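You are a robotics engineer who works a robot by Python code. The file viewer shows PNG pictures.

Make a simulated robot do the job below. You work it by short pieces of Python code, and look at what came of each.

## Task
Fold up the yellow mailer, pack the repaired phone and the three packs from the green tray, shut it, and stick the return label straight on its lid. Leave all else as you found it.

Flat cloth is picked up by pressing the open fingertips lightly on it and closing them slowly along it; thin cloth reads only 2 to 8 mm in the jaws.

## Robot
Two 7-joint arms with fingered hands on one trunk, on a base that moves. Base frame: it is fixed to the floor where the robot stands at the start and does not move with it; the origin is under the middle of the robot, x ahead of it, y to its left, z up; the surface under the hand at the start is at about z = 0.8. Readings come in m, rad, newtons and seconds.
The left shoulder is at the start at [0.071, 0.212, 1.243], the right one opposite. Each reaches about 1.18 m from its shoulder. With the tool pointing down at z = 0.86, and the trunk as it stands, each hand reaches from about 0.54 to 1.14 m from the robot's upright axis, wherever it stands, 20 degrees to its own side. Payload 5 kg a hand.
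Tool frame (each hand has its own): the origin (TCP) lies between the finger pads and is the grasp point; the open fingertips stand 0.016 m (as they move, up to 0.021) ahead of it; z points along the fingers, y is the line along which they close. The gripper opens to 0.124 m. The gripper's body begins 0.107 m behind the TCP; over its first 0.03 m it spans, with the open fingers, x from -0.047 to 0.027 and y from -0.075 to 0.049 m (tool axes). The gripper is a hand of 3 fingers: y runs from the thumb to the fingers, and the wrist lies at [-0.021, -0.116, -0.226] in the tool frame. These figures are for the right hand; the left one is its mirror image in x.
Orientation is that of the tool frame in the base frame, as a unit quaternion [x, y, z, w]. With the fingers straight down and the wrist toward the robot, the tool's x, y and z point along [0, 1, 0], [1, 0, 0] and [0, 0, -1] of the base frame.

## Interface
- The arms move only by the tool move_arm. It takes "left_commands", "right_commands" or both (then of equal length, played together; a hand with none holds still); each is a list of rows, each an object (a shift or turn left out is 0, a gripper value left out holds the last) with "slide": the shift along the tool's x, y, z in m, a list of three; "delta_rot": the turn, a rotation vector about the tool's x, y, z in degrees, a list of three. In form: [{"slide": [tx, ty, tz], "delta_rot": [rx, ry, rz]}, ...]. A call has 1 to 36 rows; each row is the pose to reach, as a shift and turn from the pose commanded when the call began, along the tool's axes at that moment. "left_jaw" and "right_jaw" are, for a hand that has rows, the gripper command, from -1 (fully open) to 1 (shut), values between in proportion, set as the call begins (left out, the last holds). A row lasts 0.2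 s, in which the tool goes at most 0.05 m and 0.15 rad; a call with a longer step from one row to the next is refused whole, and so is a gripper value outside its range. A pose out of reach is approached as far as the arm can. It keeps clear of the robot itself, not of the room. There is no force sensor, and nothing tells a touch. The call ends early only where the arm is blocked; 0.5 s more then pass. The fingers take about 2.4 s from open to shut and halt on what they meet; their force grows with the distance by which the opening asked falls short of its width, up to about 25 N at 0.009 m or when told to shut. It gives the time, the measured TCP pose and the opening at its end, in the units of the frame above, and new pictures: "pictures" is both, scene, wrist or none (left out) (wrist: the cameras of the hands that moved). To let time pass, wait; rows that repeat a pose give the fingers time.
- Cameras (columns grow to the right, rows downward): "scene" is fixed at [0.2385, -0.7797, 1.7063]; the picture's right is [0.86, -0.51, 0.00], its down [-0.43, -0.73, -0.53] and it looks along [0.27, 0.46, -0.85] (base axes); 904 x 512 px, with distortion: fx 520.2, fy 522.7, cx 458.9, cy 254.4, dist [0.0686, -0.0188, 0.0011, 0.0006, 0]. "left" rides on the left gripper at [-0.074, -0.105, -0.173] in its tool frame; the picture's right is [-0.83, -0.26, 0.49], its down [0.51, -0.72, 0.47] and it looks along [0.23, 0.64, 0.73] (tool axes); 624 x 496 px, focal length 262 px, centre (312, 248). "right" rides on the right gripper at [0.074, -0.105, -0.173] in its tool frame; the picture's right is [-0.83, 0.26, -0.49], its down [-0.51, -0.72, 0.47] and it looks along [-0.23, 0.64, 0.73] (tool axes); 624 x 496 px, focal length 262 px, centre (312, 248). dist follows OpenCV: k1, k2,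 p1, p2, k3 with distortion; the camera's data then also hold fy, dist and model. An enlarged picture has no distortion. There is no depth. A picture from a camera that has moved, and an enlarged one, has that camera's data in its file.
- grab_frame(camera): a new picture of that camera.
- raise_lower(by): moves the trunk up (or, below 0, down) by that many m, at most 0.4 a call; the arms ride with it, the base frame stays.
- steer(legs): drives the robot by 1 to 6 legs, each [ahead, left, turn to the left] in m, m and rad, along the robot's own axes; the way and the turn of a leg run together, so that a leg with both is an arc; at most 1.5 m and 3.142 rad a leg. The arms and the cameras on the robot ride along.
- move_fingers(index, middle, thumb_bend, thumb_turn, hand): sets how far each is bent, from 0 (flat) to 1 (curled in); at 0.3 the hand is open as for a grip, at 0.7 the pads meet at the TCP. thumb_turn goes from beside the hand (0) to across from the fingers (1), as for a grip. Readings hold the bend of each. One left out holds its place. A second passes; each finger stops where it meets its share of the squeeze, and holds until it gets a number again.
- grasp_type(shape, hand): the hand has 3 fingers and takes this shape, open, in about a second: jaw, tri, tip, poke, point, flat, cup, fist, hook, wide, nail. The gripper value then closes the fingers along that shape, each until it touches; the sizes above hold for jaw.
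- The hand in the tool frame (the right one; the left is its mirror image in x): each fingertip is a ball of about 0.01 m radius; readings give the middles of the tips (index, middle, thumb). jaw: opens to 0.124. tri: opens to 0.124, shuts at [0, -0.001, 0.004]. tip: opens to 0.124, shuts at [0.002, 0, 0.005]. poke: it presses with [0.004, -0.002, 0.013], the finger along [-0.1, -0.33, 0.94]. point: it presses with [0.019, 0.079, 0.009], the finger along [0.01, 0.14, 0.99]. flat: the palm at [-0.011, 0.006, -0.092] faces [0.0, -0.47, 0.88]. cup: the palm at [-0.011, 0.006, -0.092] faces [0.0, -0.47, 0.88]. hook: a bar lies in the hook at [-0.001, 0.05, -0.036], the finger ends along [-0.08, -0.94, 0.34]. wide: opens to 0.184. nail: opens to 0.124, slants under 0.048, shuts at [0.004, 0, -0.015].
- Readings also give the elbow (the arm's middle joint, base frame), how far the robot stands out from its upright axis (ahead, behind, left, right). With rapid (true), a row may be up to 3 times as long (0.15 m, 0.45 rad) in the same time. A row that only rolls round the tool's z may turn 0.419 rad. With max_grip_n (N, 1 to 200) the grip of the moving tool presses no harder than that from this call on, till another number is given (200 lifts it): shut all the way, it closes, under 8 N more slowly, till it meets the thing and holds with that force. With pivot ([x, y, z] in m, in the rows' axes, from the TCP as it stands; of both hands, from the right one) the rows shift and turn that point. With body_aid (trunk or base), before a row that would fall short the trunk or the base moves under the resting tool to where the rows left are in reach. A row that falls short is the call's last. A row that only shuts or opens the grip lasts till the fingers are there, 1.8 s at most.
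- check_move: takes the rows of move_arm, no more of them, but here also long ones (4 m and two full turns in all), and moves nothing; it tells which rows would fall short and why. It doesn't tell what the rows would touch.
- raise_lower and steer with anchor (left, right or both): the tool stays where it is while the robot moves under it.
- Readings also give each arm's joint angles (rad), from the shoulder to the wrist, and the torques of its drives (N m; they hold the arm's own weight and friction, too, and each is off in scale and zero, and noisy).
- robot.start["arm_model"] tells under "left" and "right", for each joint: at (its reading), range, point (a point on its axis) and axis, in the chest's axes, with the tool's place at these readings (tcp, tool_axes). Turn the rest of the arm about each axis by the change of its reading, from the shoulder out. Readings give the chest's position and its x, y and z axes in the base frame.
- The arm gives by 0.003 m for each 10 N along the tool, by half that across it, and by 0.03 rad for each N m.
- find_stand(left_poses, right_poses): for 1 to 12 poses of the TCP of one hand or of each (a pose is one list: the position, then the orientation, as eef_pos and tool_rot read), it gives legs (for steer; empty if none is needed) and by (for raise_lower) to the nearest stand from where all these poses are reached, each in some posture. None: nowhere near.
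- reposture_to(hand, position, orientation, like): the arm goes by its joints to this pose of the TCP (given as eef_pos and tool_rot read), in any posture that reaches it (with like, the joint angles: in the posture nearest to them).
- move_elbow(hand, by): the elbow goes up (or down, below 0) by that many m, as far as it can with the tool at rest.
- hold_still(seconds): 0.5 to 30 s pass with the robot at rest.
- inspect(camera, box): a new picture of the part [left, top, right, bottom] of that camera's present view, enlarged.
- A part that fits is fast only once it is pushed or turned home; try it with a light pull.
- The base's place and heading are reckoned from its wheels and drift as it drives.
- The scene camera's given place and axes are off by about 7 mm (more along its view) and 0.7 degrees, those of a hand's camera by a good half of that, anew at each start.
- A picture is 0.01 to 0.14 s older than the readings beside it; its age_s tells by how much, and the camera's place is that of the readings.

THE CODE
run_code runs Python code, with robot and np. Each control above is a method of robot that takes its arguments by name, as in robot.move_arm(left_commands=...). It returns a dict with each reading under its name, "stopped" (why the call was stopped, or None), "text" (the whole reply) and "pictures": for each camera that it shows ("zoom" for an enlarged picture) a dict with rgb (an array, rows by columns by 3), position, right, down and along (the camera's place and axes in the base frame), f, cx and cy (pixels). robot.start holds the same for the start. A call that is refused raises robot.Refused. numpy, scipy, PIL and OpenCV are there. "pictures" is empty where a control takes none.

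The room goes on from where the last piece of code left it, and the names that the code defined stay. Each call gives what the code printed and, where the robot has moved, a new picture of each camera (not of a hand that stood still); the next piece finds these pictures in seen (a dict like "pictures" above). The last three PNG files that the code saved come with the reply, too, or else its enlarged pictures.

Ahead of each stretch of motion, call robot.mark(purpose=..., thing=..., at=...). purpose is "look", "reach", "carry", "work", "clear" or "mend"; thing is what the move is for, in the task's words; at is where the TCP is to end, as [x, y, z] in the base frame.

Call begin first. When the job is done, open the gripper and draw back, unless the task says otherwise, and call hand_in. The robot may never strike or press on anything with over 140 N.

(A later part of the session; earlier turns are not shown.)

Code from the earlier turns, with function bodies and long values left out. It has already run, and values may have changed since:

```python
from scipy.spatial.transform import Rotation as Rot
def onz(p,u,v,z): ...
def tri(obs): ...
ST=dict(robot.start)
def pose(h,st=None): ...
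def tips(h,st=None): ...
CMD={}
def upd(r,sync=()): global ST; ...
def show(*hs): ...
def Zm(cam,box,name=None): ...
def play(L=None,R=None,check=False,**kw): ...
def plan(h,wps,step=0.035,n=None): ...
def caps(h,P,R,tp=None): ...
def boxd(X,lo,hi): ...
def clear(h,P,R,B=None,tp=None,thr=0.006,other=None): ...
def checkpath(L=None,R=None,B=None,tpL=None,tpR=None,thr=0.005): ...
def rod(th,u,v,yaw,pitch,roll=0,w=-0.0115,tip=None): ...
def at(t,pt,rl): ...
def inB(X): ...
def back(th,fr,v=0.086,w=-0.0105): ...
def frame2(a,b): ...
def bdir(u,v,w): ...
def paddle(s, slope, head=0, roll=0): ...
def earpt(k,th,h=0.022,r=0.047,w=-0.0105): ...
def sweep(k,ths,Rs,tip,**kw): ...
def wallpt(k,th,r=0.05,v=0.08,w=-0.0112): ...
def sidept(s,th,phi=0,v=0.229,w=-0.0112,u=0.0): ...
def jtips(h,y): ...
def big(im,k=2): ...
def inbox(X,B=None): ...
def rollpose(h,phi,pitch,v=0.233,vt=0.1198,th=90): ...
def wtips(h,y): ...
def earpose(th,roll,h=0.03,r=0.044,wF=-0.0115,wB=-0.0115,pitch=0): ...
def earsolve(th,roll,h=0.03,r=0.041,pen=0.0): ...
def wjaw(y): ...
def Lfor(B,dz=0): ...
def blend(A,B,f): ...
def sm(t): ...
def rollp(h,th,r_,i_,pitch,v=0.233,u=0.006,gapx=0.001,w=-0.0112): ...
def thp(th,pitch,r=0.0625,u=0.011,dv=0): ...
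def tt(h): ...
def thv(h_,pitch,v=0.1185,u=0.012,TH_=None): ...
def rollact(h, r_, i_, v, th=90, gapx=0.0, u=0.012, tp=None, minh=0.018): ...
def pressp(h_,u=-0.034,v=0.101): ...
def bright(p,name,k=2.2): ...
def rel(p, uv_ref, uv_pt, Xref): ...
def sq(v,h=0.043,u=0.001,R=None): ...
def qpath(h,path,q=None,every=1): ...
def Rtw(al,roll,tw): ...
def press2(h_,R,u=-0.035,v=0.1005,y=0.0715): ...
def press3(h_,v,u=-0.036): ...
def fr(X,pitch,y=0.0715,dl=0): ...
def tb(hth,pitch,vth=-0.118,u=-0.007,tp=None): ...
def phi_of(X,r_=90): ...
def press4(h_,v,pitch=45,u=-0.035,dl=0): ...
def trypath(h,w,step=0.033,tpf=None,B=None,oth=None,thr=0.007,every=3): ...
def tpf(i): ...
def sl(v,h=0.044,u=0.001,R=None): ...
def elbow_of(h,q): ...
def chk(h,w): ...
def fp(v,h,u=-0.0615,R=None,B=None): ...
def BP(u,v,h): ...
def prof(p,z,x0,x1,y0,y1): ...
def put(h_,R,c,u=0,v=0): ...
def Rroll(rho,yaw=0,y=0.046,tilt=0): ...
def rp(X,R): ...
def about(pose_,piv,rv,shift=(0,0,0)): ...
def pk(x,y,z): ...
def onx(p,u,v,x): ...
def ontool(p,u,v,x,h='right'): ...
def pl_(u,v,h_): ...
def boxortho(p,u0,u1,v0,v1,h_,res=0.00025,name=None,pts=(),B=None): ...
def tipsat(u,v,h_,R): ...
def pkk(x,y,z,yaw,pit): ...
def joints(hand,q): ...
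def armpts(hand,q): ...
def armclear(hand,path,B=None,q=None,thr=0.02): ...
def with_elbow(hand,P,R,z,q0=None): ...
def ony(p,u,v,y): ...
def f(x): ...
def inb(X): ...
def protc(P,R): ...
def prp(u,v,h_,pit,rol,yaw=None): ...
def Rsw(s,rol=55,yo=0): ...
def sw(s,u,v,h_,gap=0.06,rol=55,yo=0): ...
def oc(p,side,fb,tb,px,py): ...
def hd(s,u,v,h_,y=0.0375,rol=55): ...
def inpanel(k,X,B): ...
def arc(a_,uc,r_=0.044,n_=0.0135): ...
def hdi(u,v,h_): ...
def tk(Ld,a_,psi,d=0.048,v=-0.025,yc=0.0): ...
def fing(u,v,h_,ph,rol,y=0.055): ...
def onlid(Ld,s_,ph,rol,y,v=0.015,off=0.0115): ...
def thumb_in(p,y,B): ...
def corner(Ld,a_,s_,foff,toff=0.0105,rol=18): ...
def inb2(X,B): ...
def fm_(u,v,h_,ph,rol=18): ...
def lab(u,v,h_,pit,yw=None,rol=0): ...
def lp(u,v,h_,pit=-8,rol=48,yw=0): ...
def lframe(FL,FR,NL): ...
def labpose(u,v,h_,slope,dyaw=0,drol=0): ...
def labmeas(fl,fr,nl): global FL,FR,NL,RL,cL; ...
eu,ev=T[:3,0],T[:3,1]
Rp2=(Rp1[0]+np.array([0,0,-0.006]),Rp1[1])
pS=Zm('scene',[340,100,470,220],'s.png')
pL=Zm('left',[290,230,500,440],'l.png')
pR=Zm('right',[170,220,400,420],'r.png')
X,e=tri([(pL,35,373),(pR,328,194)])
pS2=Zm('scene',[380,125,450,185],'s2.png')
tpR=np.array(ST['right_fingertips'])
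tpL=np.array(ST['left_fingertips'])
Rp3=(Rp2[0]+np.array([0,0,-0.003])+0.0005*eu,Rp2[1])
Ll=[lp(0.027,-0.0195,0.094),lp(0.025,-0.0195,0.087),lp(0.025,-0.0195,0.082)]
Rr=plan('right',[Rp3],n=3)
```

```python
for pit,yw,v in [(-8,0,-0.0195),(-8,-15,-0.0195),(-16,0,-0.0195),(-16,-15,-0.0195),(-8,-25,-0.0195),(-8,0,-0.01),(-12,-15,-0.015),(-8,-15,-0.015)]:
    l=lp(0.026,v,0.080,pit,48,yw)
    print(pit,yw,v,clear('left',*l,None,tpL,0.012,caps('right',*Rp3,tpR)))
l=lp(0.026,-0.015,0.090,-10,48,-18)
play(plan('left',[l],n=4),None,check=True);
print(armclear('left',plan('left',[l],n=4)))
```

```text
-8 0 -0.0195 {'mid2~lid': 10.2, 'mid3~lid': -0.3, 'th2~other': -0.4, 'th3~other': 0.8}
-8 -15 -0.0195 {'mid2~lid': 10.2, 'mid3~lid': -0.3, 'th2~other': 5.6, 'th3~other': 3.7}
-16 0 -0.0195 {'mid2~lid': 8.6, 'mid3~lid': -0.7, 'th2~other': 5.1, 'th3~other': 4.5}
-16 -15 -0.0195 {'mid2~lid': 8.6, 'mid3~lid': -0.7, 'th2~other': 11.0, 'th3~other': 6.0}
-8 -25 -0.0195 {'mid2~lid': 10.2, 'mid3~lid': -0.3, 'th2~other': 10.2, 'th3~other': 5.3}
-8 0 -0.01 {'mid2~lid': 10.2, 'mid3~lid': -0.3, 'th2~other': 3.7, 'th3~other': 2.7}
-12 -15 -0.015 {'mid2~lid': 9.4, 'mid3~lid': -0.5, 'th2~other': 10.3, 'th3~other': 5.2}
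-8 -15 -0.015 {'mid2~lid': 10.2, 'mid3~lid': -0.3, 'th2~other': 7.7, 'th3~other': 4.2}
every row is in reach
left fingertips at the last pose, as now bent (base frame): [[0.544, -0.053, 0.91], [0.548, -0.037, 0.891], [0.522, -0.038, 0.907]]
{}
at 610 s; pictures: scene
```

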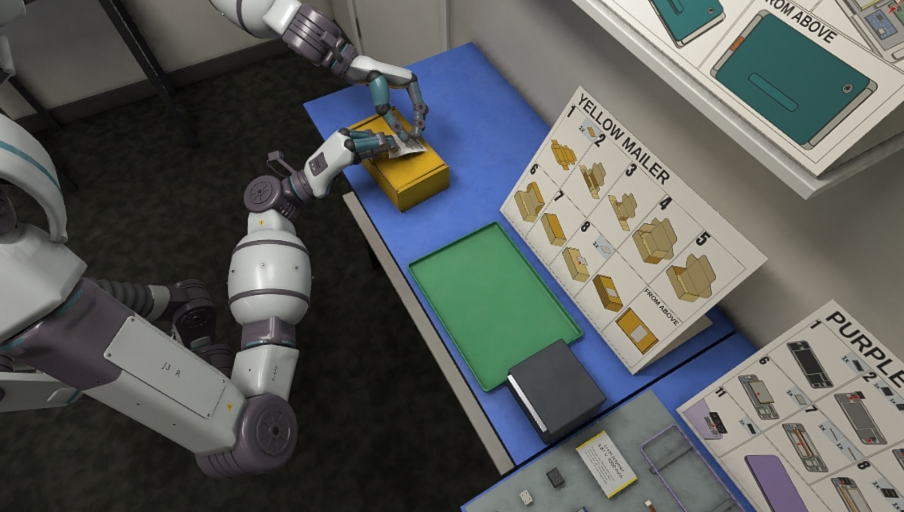

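```python
def lq(u,v,h_): return lp(u,v,h_,-10,48,-15)
Rp3=(Rp2[0]+np.array([0,0,-0.004]),Rp2[1])
Ll=plan('left',[lq(0.029,-0.017,0.095)],n=3)+[lq(0.028,-0.017,0.090),lq(0.027,-0.017,0.086),lq(0.0265,-0.017,0.0825),lq(0.0265,-0.017,0.080)]
Rr=[Rp2]*3+[(Rp2[0]+np.array([0,0,-0.001*k]),Rp2[1]) for k in (1,2,3,4)]
checkpath(Ll,Rr,tpL=tpL,tpR=tpR,thr=0.004)
robot.mark(purpose='work',thing='return label',at=Ll[-1][0].tolist())
r=play(Ll,Rr)
show('left');show('right')
print([inb(np.array(t)).round(4) for t in tips('left')])
pS=Zm('scene',[380,125,450,185],'s.png')
pL=Zm('left',[230,270,440,470],'l.png')
pR=Zm('right',[170,220,400,420],'r.png')
```

```text
5 {'L': {'mid3~lid': 2.1}}
6 {'L': {'mid3~lid': -0.4}}
left pos [ 0.5365 -0.0433  0.8984] err mm [ 0.4 -1.5  0.3] rot err [0.3 0.2 0.2] gap 0.003 bend [0.68, 0.69, 0.69, 1.0]
   tips [[0.5456, -0.0559, 0.9006], [0.5486, -0.0395, 0.8817], [0.5248, -0.0442, 0.8978]] 
   tool tips [[-0.009, 0.012, 0.0046], [0.0162, 0.0124, 0.0049], [-0.0014, -0.0108, 0.0045]] 
   q [1.881, 0.787, -1.803, 1.864, 1.388, -0.353, 1.147] tq [40.48, -3.31, 16.74, 6.54, 0.92, 1.41, -0.31] elbow [0.2836, 0.5284, 1.1783]
right pos [ 0.4911 -0.0437  0.9059] err mm [-0.6 -0.9 -0.4] rot err [-0.1 -0.1  0.1] gap 0.0003 bend [0.71, 0.7, 0.7, 1.0]
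   tips [[0.4975, -0.0376, 0.9104], [0.4973, -0.0612, 0.9091], [0.4908, -0.0406, 0.8959]] 
   tool tips [[0.0076, 0.0042, 0.0047], [-0.0153, 0.0099, 0.0048], [0.0001, -0.0101, 0.0028]] 
   q [0.723, 0.538, -1.072, 2.087, -1.365, -1.311, 1.805] tq [20.11, 3.6, 8.75, 14.42, -1.46, 0.21, 0.29] elbow [0.0497, -0.4277, 0.8366]
[array([ 0.0254, -0.0355,  0.0986]), array([ 0.0299, -0.0194,  0.0797]), array([ 0.0058, -0.0219,  0.0958])]
at 612 s; pictures: scene, right, left, s.png, l.png, r.png
```

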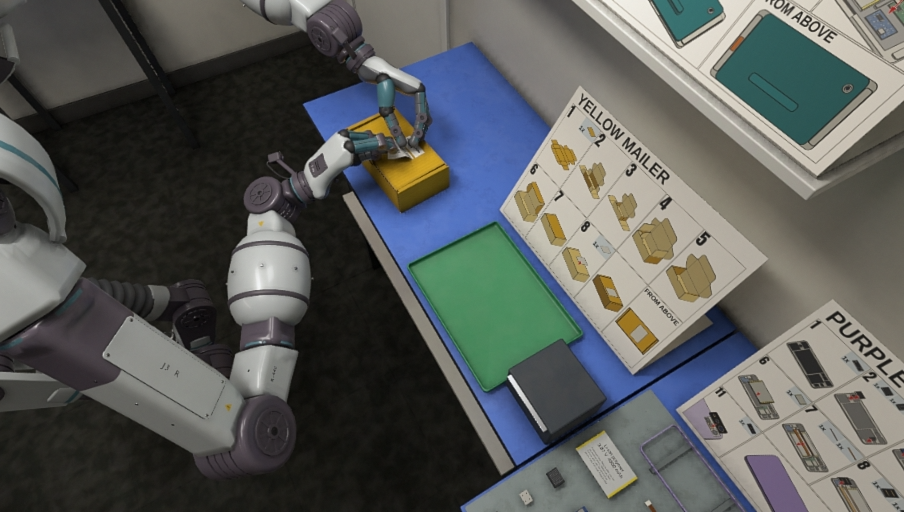

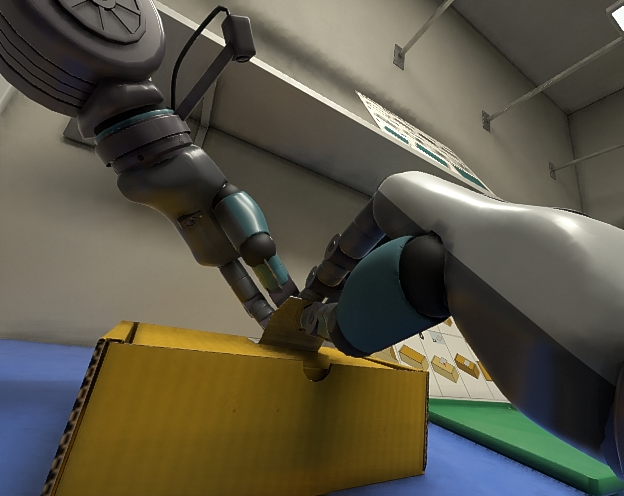

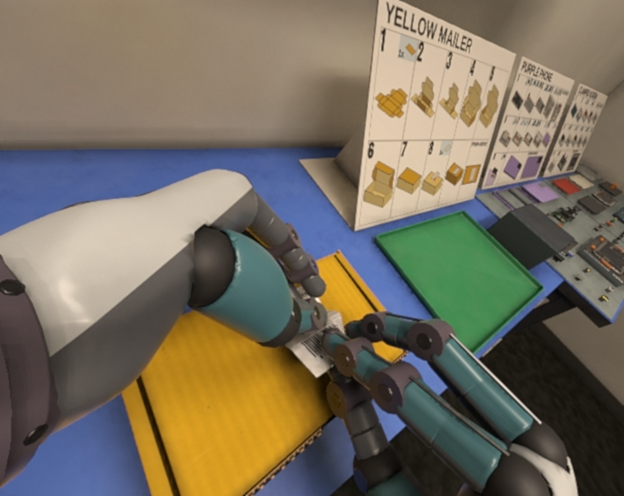

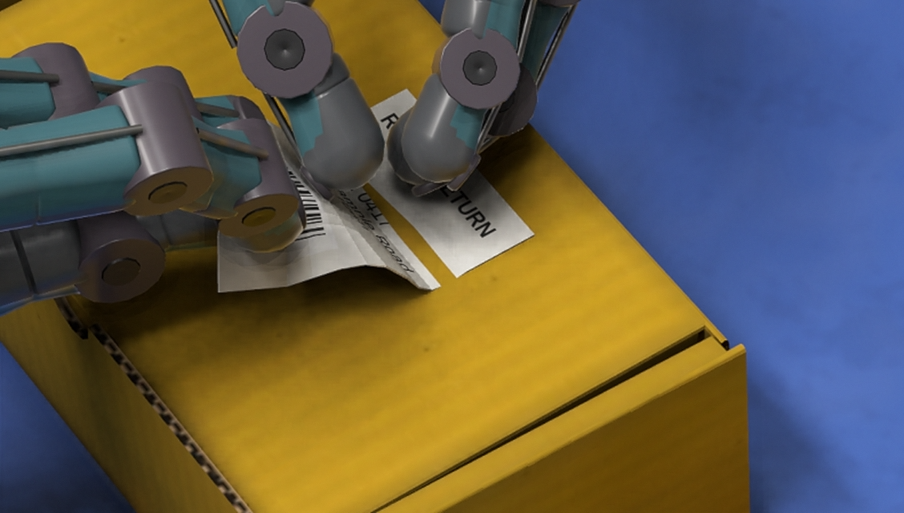

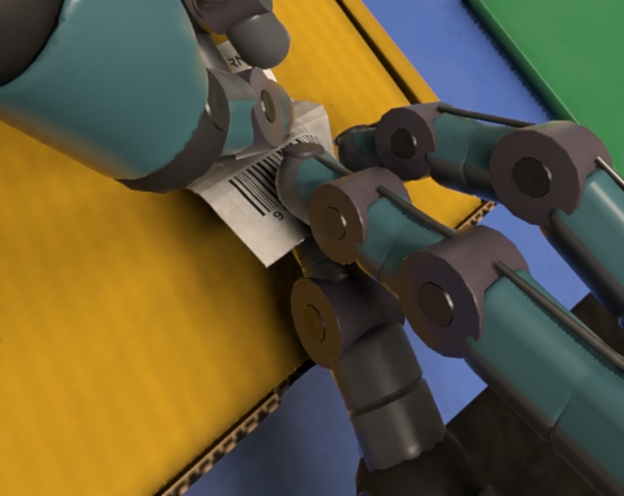

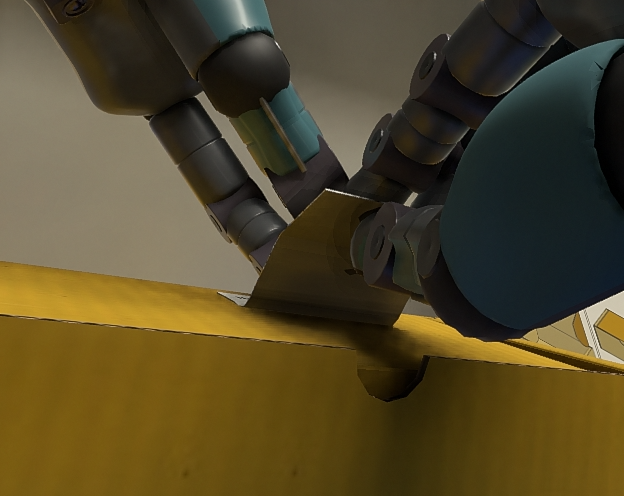

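```python
boxortho(pS,-0.05,0.07,-0.09,0.05,0.0705,res=0.00016,name='o.png');
for nm,(a,b) in {'FR':(535,234),'FL':(407,89),'gapfar':(457,277),'gapnear':(440,287),'gapnear2':(430,291)}.items():
    print(nm,inb(onz(pS,a,b,0.802+0.0705)).round(4))
X,e=tri([(pS,407,89),(pR,217,292)]);print('FL',inb(X).round(4),e)
pR2=Zm('right',[235,300,330,370],'r2.png')
```

```text
FR [ 0.0406 -0.0513  0.0705]
FL [0.0415 0.0084 0.0705]
gapfar [ 0.0173 -0.0519  0.0705]
gapnear [ 0.0121 -0.0522  0.0705]
gapnear2 [ 0.0094 -0.0519  0.0705]
FL [0.0424 0.0102 0.0683] [0.0001, 0.0001]
at 612 s; pictures: o.png, r2.png
```

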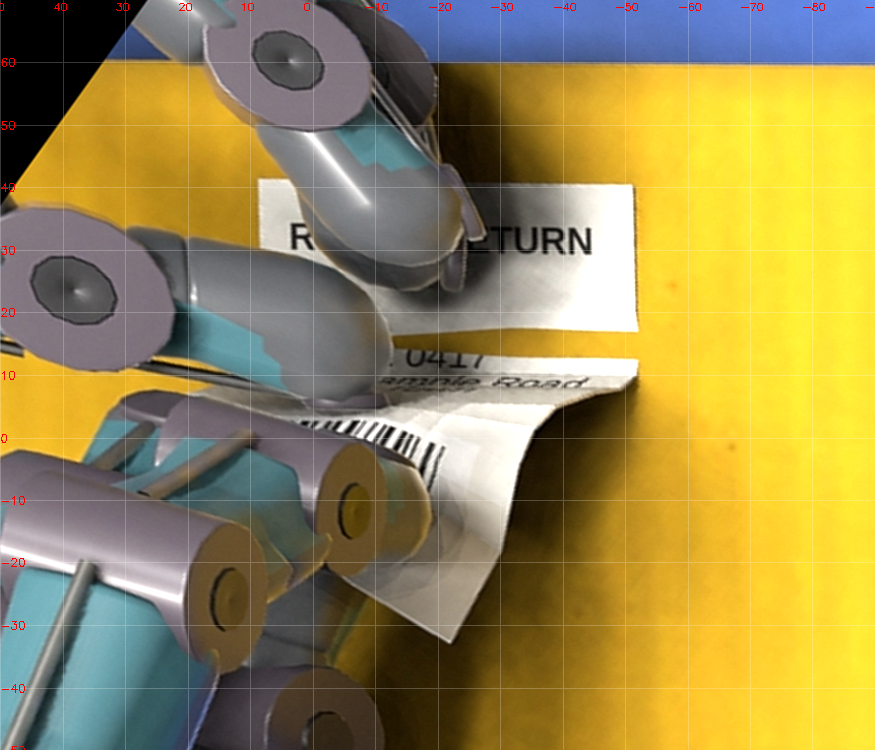

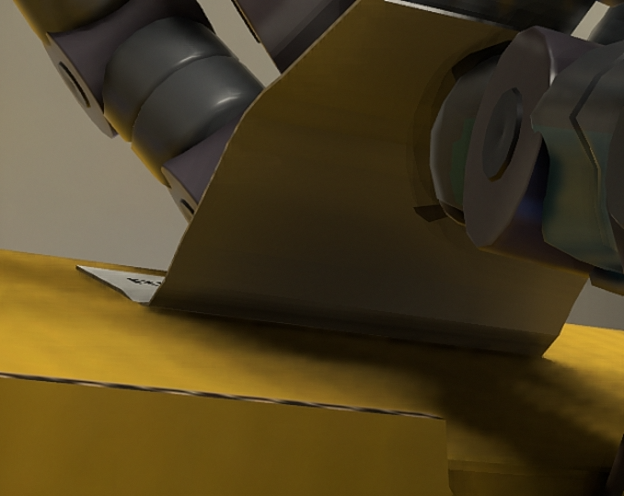

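```python
robot.mark(purpose='work',thing='return label',at=lq(0.0265,-0.017,0.0765)[0].tolist())
r=play([lq(0.0265,-0.017,0.078),lq(0.0265,-0.017,0.0765)],None)
show('left')
robot.mark(purpose='clear',thing='return label',at=(Rp3[0]-0.012*eu).tolist())
r=upd(robot.move_fingers(index=0.645,middle=0.63,hand='right'))
show('right')
pS=Zm('scene',[380,125,450,185],'s.png')
pL=Zm('left',[230,270,440,470],'l.png')
pR=Zm('right',[170,220,400,420],'r.png')
```

```text
left pos [ 0.5373 -0.0416  0.8959] err mm [1.2 0.2 1.3] rot err [0.2 0.1 0.2] gap 0.0044 bend [0.68, 0.69, 0.68, 1.0]
   tips [[0.5463, -0.0542, 0.8981], [0.5488, -0.0369, 0.8803], [0.5239, -0.0408, 0.8946]] 
   tool tips [[-0.009, 0.012, 0.0046], [0.0159, 0.0114, 0.0037], [0.0, -0.0128, 0.0043]] 
   q [1.878, 0.785, -1.801, 1.861, 1.389, -0.349, 1.145] tq [37.15, -3.72, 13.73, 4.26, 0.38, 0.52, -0.51] elbow [0.2845, 0.5257, 1.1771]
right pos [ 0.4915 -0.0433  0.9059] err mm [-0.2 -0.5 -0.4] rot err [-0.  -0.1  0.3] gap 0.0098 bend [0.62, 0.66, 0.71, 1.0]
   tips [[0.5036, -0.0388, 0.918], [0.4989, -0.0641, 0.9152], [0.4919, -0.0405, 0.8966]] 
   tool tips [[0.0087, 0.0133, 0.0078], [-0.0166, 0.0168, 0.0039], [0.0001, -0.0092, 0.0033]] 
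   q [0.724, 0.536, -1.072, 2.086, -1.365, -1.309, 1.805] tq [20.44, 4.6, 8.79, 13.82, -1.6, -0.07, 0.33] elbow [0.047, -0.4296, 0.8352]
at 615 s; pictures: scene, right, s.png, l.png, r.png
```

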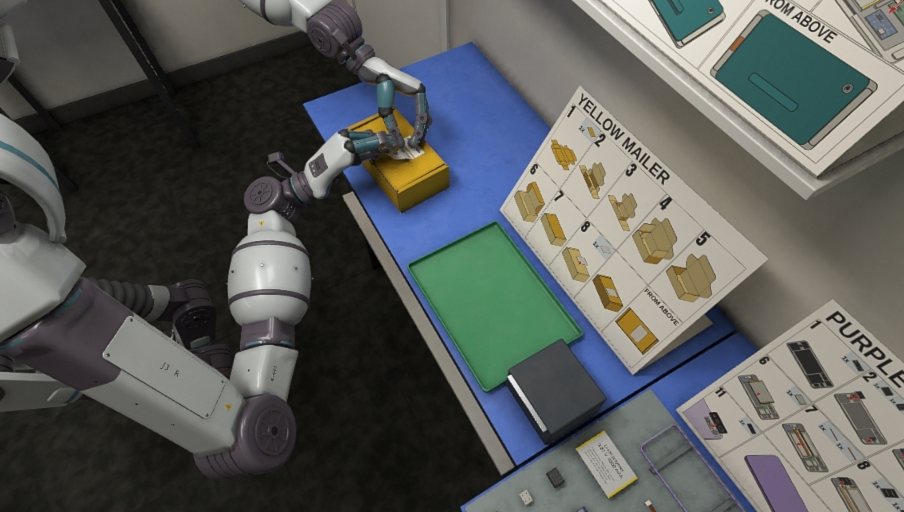

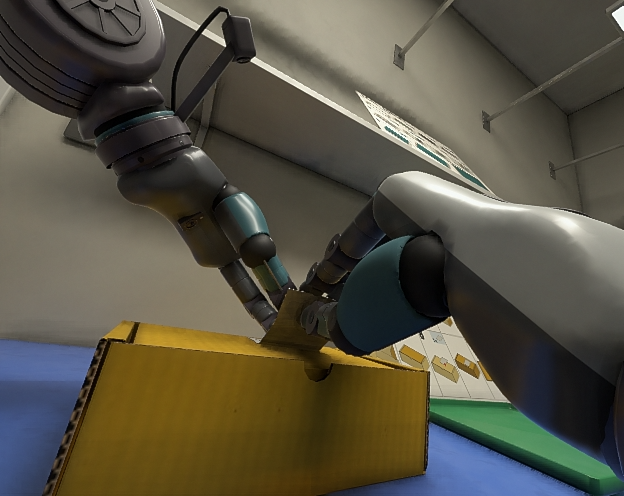

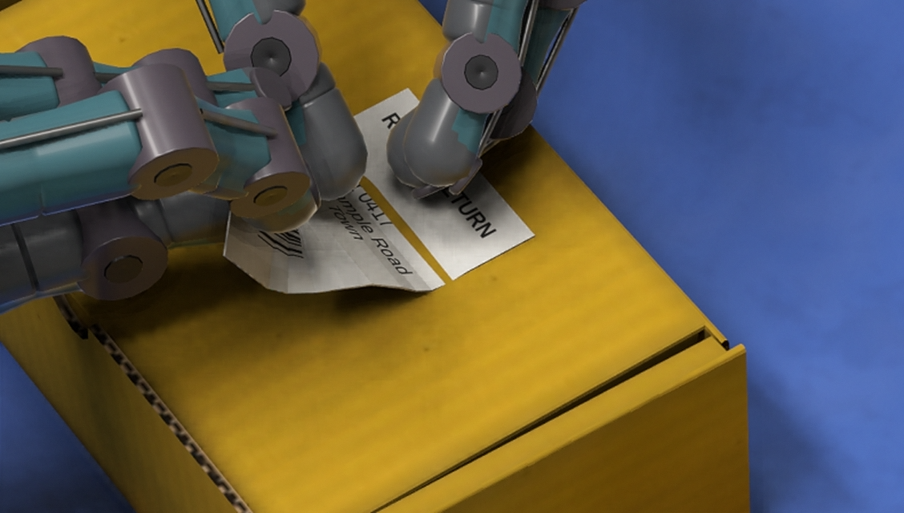

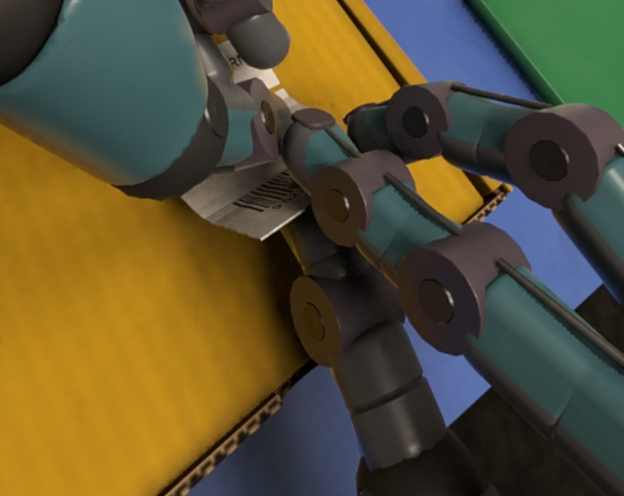

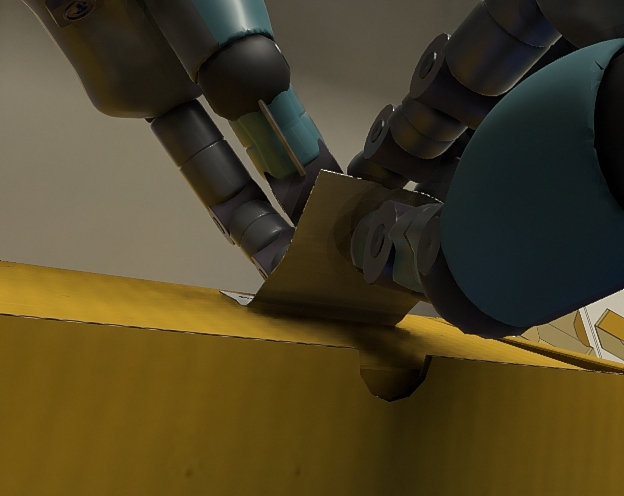

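```python
Rr=[(Rp3[0]-d*eu,Rp3[1]) for d in (0.004,0.009,0.014,0.018)]
checkpath(None,Rr,tpR=np.array(ST['right_fingertips']),thr=0.012)
robot.mark(purpose='clear',thing='return label',at=Rr[-1][0].tolist())
r=play(None,Rr)
show('right')
pS=Zm('scene',[370,125,450,190],'s.png')
pL=Zm('left',[230,270,440,470],'l.png')
pR=Zm('right',[170,220,400,420],'r.png')
```

```text
0 {'R': {'idx3~other': 7.5, 'th3~other': 10.7}}
1 {'R': {'idx3~other': 11.5}}
right pos [ 0.4749 -0.0454  0.9044] err mm [ 1.1 -0.9 -1.9] rot err [-0.  -0.1  0.2] gap 0.0167 bend [0.6, 0.64, 0.69, 1.0]
   tips [[0.4875, -0.0409, 0.9198], [0.4825, -0.0656, 0.9163], [0.4748, -0.0422, 0.8915]] 
   tool tips [[0.0097, 0.0164, 0.0073], [-0.0153, 0.0191, 0.0034], [-0.0006, -0.0127, 0.0039]] 
   q [0.709, 0.552, -1.087, 2.115, -1.382, -1.33, 1.798] tq [18.66, 4.37, 8.69, 17.64, -2.37, -0.19, 0.35] elbow [0.0395, -0.4357, 0.8386]
at 616 s; pictures: scene, right, s.png, l.png, r.png
```

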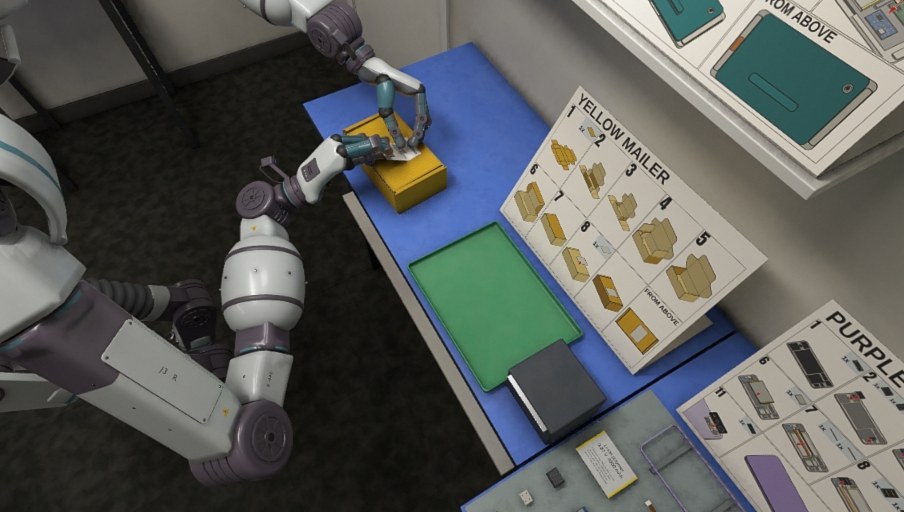

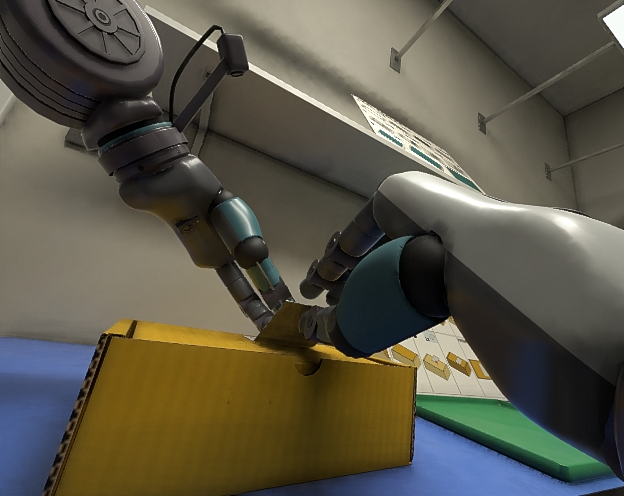

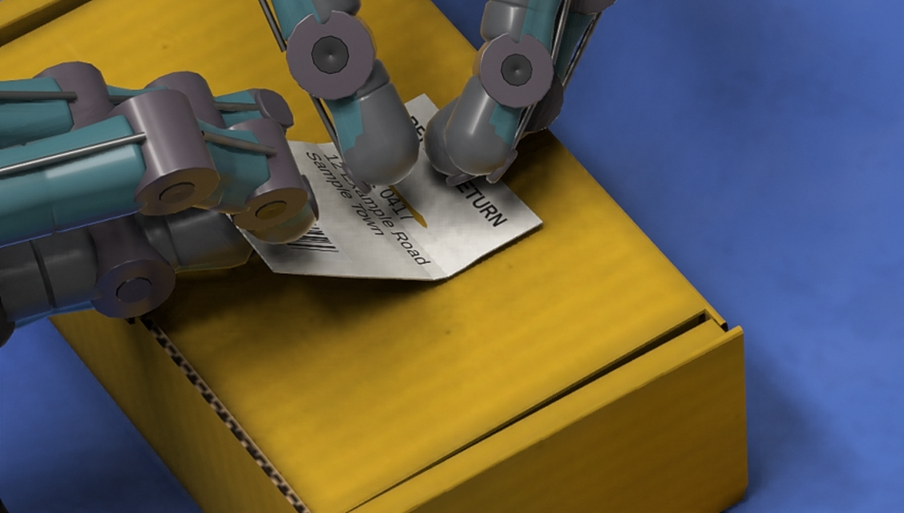

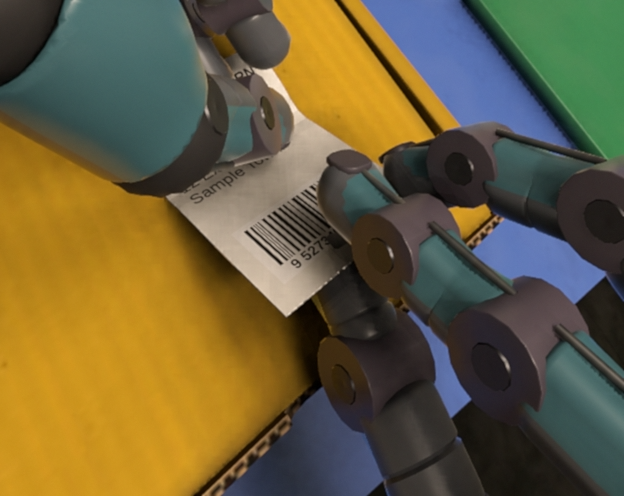

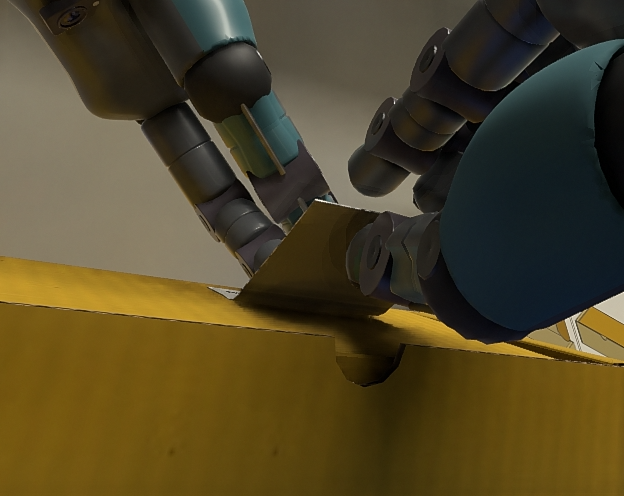

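```python
show('left');show('right')
print([inb(np.array(t)).round(4) for t in tips('left')])
print([inb(np.array(t)).round(4) for t in tips('right')])
boxortho(pS,-0.08,0.07,-0.12,0.05,0.0705,res=0.0002,name='o.png');
pS0=Zm('scene',[335,100,465,220],'s0.png')
pR2=Zm('right',[240,285,345,365],'r2.png')
```

```text
left pos [ 0.5379 -0.0424  0.8969] err mm [ 1.8 -0.6  2.3] rot err [0.2 0.1 0.3] gap 0.0028 bend [0.68, 0.7, 0.69, 1.0]
   tips [[0.547, -0.055, 0.8991], [0.5481, -0.0376, 0.8818], [0.5237, -0.0401, 0.8955]] 
   tool tips [[-0.009, 0.012, 0.0046], [0.0155, 0.0101, 0.0037], [0.001, -0.014, 0.0035]] 
   q [1.881, 0.787, -1.799, 1.866, 1.384, -0.353, 1.15] tq [37.95, -2.1, 15.32, 1.02, 0.16, 1.11, -0.63] elbow [0.2828, 0.5251, 1.1746]
right pos [ 0.4749 -0.0454  0.9044] err mm [ 1.1 -0.9 -1.9] rot err [-0.  -0.1  0.2] gap 0.0167 bend [0.6, 0.64, 0.69, 1.0]
   tips [[0.4875, -0.0409, 0.9198], [0.4825, -0.0656, 0.9163], [0.4748, -0.0422, 0.8915]] 
   tool tips [[0.0097, 0.0164, 0.0073], [-0.0153, 0.0191, 0.0034], [-0.0006, -0.0127, 0.0039]] 
   q [0.709, 0.552, -1.087, 2.115, -1.382, -1.33, 1.798] tq [18.66, 4.37, 8.69, 17.64, -2.37, -0.19, 0.35] elbow [0.0395, -0.4357, 0.8386]
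[array([ 0.0269, -0.0347,  0.0971]), array([ 0.0296, -0.0174,  0.0798]), array([ 0.0051, -0.0177,  0.0935])]
[array([-0.031 , -0.0152,  0.1178]), array([-0.0382, -0.0394,  0.1143]), array([-0.0438, -0.0153,  0.0895])]
at 616 s; pictures: o.png, s0.png, r2.png
```

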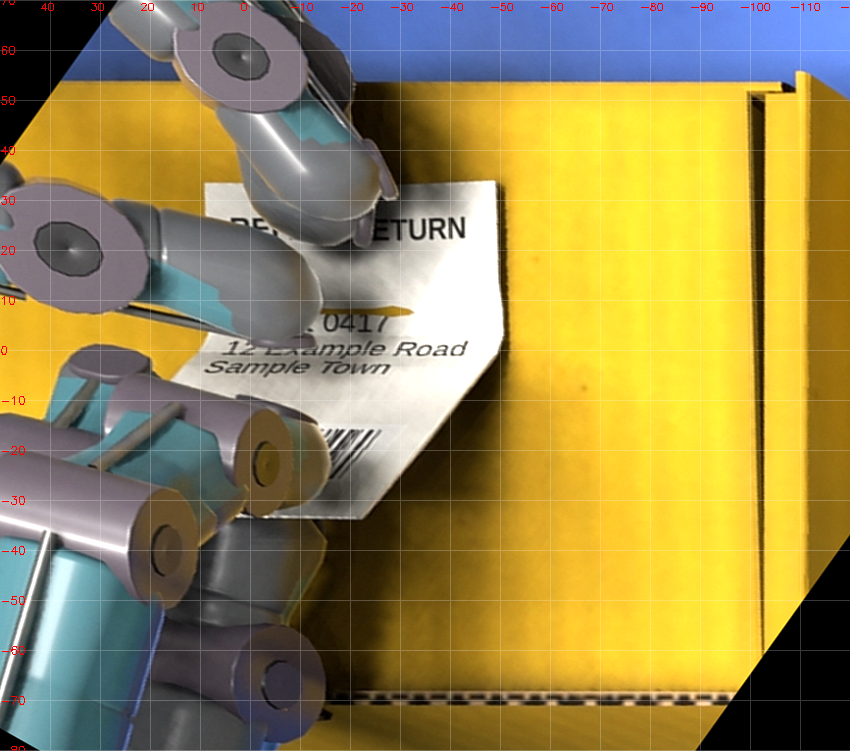

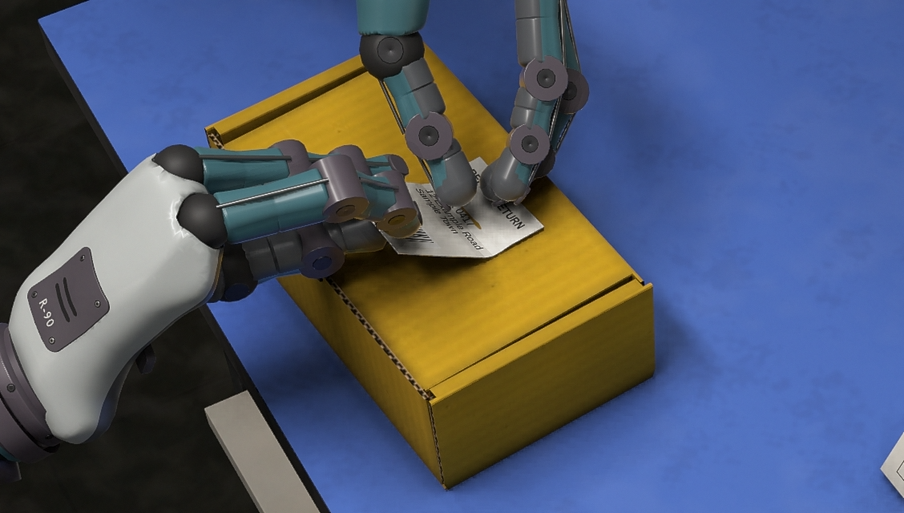

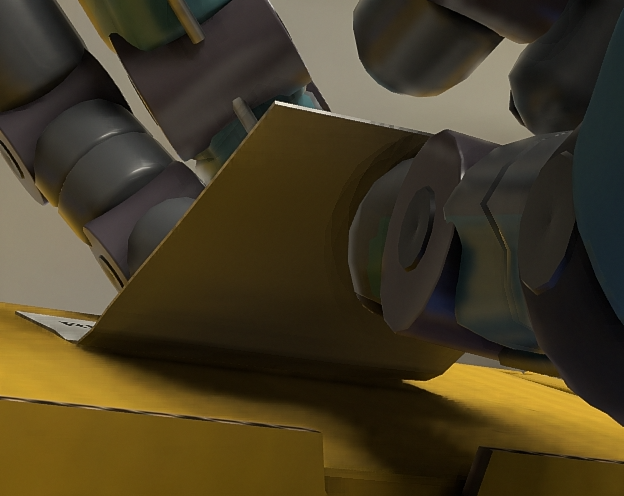

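```python
tpR=np.array(ST['right_fingertips']);tpL=np.array(ST['left_fingertips'])
for n,a,b,r_ in caps('right',*pose('right'),tpR):
    if n[:2] in('th','id','mi'): print(n,inb(a).round(4),inb(b).round(4),r_)
X,e=tri([(pL,287,315),(pR,317,199)]);print('NL',inb(X).round(4),e)
P0,Rc=CMD['right'];C0=P0+Rc@tpR[2];print(inb(C0))
def roll(th,du,dh=0,dv=0):
    R=Rot.from_rotvec(np.radians(th)*ev).as_matrix()@Rc
    return (C0+du*eu+dv*ev+np.array([0,0,dh])-R@tpR[2],R)
Rr=[roll(th,-0.0095*th/50,-0.002*th/50) for th in np.linspace(0,50,11)[1:]]
checkpath(None,Rr,tpL=tpL,tpR=tpR,thr=0.010)
play(None,Rr,check=True);print(armclear('right',Rr))
```

```text
idx1 [-0.1229 -0.015   0.1701] [-0.0768 -0.0151  0.1439] 0.012
idx2 [-0.0768 -0.0151  0.1439] [-0.0499 -0.0152  0.1285] 0.0115
idx3 [-0.0499 -0.0152  0.1285] [-0.031  -0.0152  0.1178] 0.0103
mid1 [-0.1272 -0.0386  0.163 ] [-0.0761 -0.0434  0.1495] 0.012
mid2 [-0.0761 -0.0434  0.1495] [-0.0513 -0.0422  0.131 ] 0.0115
mid3 [-0.0513 -0.0422  0.131 ] [-0.0382 -0.0394  0.1143] 0.0103
th1 [-0.1671  0.0043  0.1008] [-0.1286 -0.0018  0.0973] 0.019
th1b [-0.1671  0.0043  0.1008] [-0.112  -0.0045  0.0957] 0.0155
th2 [-0.112  -0.0045  0.0957] [-0.0717 -0.0109  0.0921] 0.0125
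th3 [-0.0717 -0.0109  0.0921] [-0.0438 -0.0153  0.0895] 0.0108
NL [-0.0444  0.0103  0.1026] [0.0009, 0.0009]
[-0.0448 -0.0143  0.0914]
5 {'R': {'th3~lid': 9.9}}
6 {'R': {'th3~lid': 9.7, 'idx3~other': 9.7}}
7 {'R': {'th3~lid': 9.5, 'idx3~other': 8.6}}
8 {'R': {'th3~lid': 9.3, 'th3~tuck': 9.7, 'idx3~other': 7.9}}
9 {'R': {'th3~lid': 9.1, 'th3~tuck': 9.3, 'idx3~other': 7.5}}
every row is in reach
right fingertips at the last pose, as now bent (base frame): [[0.494, -0.041, 0.898], [0.489, -0.065, 0.902], [0.464, -0.043, 0.891]]
{}
at 616 s; pictures: scene
```

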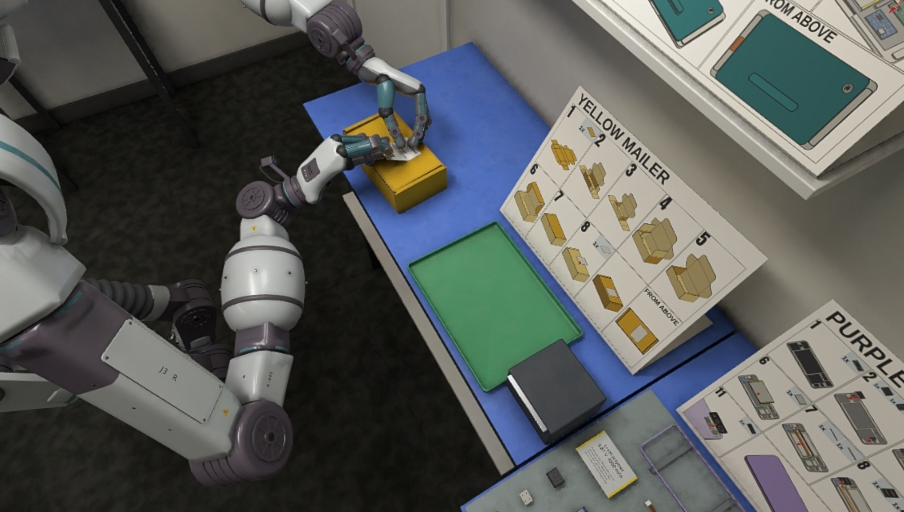

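```python
Rr=[roll(th,-0.0095*th/50,-0.002*th/50) for th in np.linspace(0,45,8)[1:]]
Ll=[lq(0.0265,-0.017,0.0755),lq(0.0265,-0.017,0.075)]
robot.mark(purpose='mend',thing='return label',at=Rr[-1][0].tolist())
r=play(Ll,Rr)
show('left');show('right')
print([inb(np.array(t)).round(4) for t in tips('right')])
pS=Zm('scene',[370,125,450,190],'s.png')
pL=Zm('left',[230,270,440,470],'l.png')
pR=Zm('right',[170,220,400,420],'r.png')
```

```text
left pos [ 0.535  -0.0433  0.8969] err mm [-1.1 -1.5  3.8] rot err [0.3 0.1 0.2] gap 0.0047 bend [0.68, 0.69, 0.69, 1.0]
   tips [[0.5441, -0.0559, 0.8991], [0.5467, -0.0384, 0.8804], [0.5218, -0.0425, 0.8954]] 
   tool tips [[-0.009, 0.012, 0.0046], [0.0167, 0.0117, 0.0041], [0.0002, -0.0126, 0.0043]] 
   q [1.878, 0.787, -1.799, 1.866, 1.379, -0.353, 1.154] tq [37.62, -2.86, 12.92, 2.61, 0.22, 0.69, -0.6] elbow [0.283, 0.5253, 1.1795]
right pos [ 0.4765 -0.0441  0.8999] err mm [ 2.1  0.3 -0.9] rot err [ 0.2 -0.1  0.1] gap 0.0186 bend [0.56, 0.64, 0.71, 1.0]
   tips [[0.5018, -0.041, 0.9022], [0.4908, -0.0638, 0.9042], [0.4698, -0.0431, 0.8924]] 
   tool tips [[0.0092, 0.022, 0.0094], [-0.0153, 0.0191, 0.0034], [-0.0012, -0.0094, 0.0036]] 
   q [0.838, 0.419, -0.866, 2.313, -0.431, -1.677, 1.08] tq [24.1, 1.12, 8.62, 13.53, -1.74, 1.06, 0.32] elbow [0.1071, -0.3801, 0.8347]
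[array([-0.0167, -0.0166,  0.1002]), array([-0.0298, -0.0382,  0.1022]), array([-0.0489, -0.0157,  0.0904])]
at 619 s; pictures: scene, right, s.png, l.png, r.png
```

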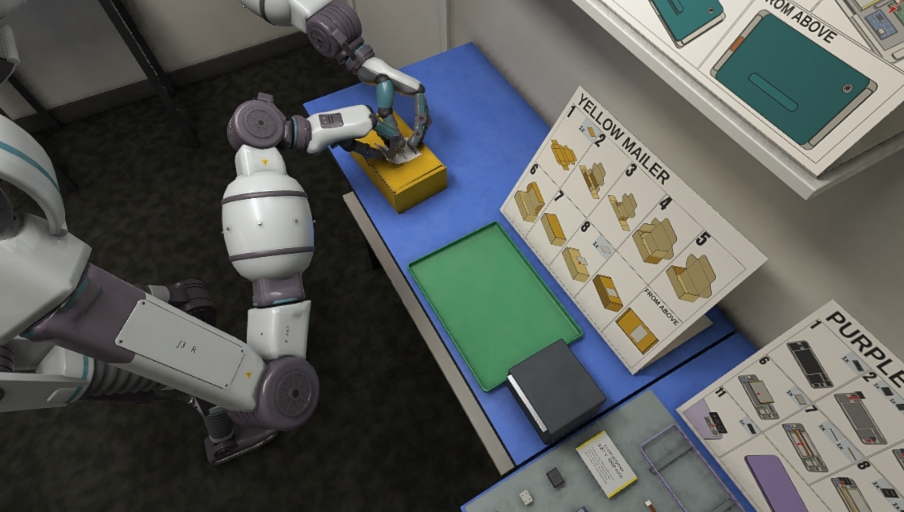

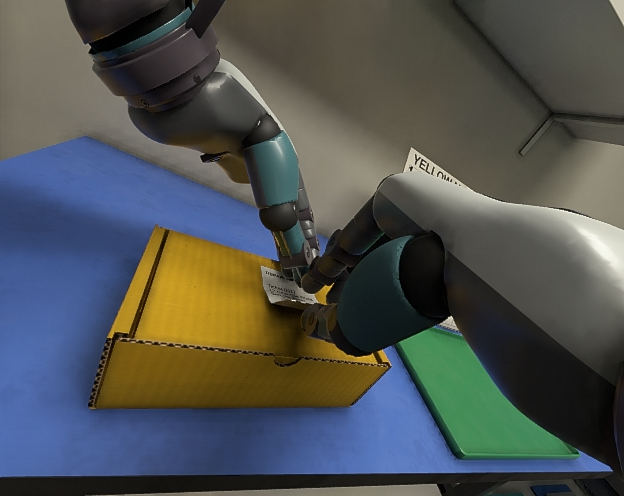

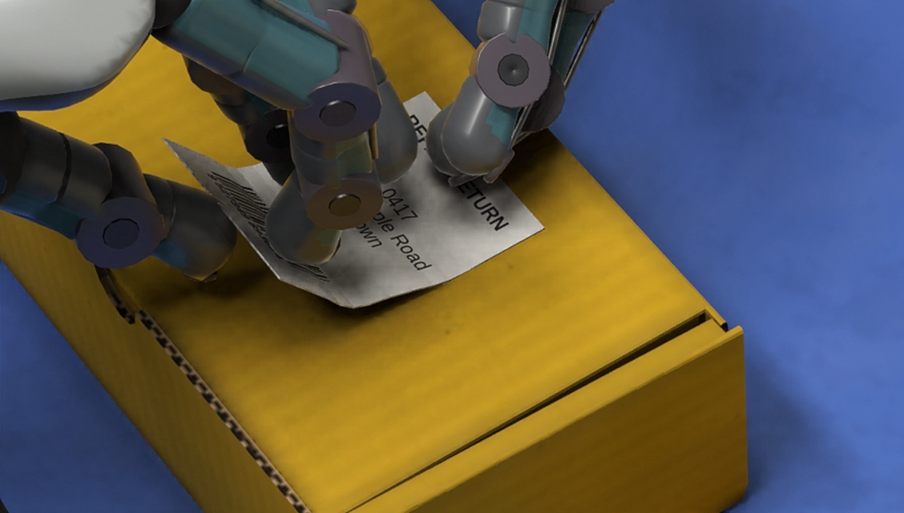

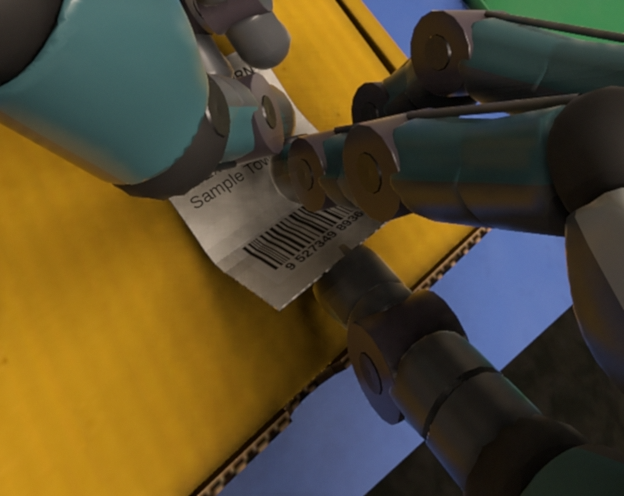

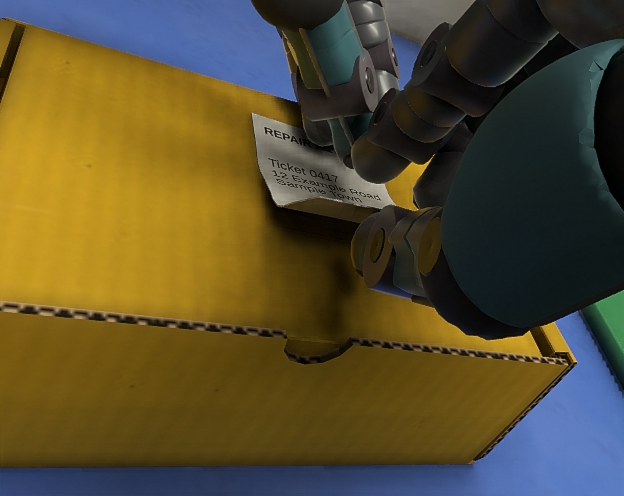

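```python
Rr=[roll(th,du,dh) for th,du,dh in [(47,-0.012,-0.002),(49,-0.016,-0.002),(50,-0.020,-0.002)]]
checkpath(None,Rr,tpL=np.array(ST['left_fingertips']),tpR=np.array(ST['right_fingertips']),thr=0.008)
robot.mark(purpose='clear',thing='return label',at=Rr[-1][0].tolist())
r=play(None,Rr)
show('left');show('right')
print([inb(np.array(t)).round(4) for t in tips('right')])
pS=Zm('scene',[370,125,450,190],'s.png')
pL=Zm('left',[230,270,440,470],'l.png')
pR=Zm('right',[170,220,400,420],'r.png')
```

```text
0 {'R': {'idx3~other': 6.6}}
left pos [ 0.5349 -0.0432  0.8971] err mm [-1.2 -1.4  4. ] rot err [0.3 0.1 0.2] gap 0.0047 bend [0.68, 0.69, 0.69, 1.0]
   tips [[0.544, -0.0558, 0.8993], [0.5469, -0.0395, 0.8803], [0.5217, -0.0424, 0.8956]] 
   tool tips [[-0.009, 0.012, 0.0046], [0.0162, 0.0123, 0.005], [0.0002, -0.0126, 0.0043]] 
   q [1.878, 0.787, -1.799, 1.866, 1.379, -0.353, 1.154] tq [36.28, -3.73, 14.76, 1.18, -0.12, 0.82, -0.68] elbow [0.2842, 0.5236, 1.1792]
right pos [ 0.4638 -0.046   0.8984] err mm [ 0.  -0.6 -1.4] rot err [-0.  -0.3  0. ] gap 0.0204 bend [0.56, 0.64, 0.71, 1.0]
   tips [[0.4903, -0.0432, 0.8999], [0.4784, -0.0656, 0.9018], [0.4558, -0.0435, 0.8916]] 
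   tool tips [[0.0092, 0.0235, 0.0086], [-0.0153, 0.0191, 0.0034], [0.0002, -0.0103, 0.0031]] 
   q [0.846, 0.4, -0.843, 2.325, -0.367, -1.751, 1.031] tq [24.35, 0.5, 8.85, 11.48, -1.41, 0.83, 0.27] elbow [0.1099, -0.3735, 0.8298]
[array([-0.0285, -0.0177,  0.0979]), array([-0.0423, -0.039 ,  0.0998]), array([-0.0628, -0.0148,  0.0896])]
at 620 s; pictures: scene, right, s.png, l.png, r.png
```

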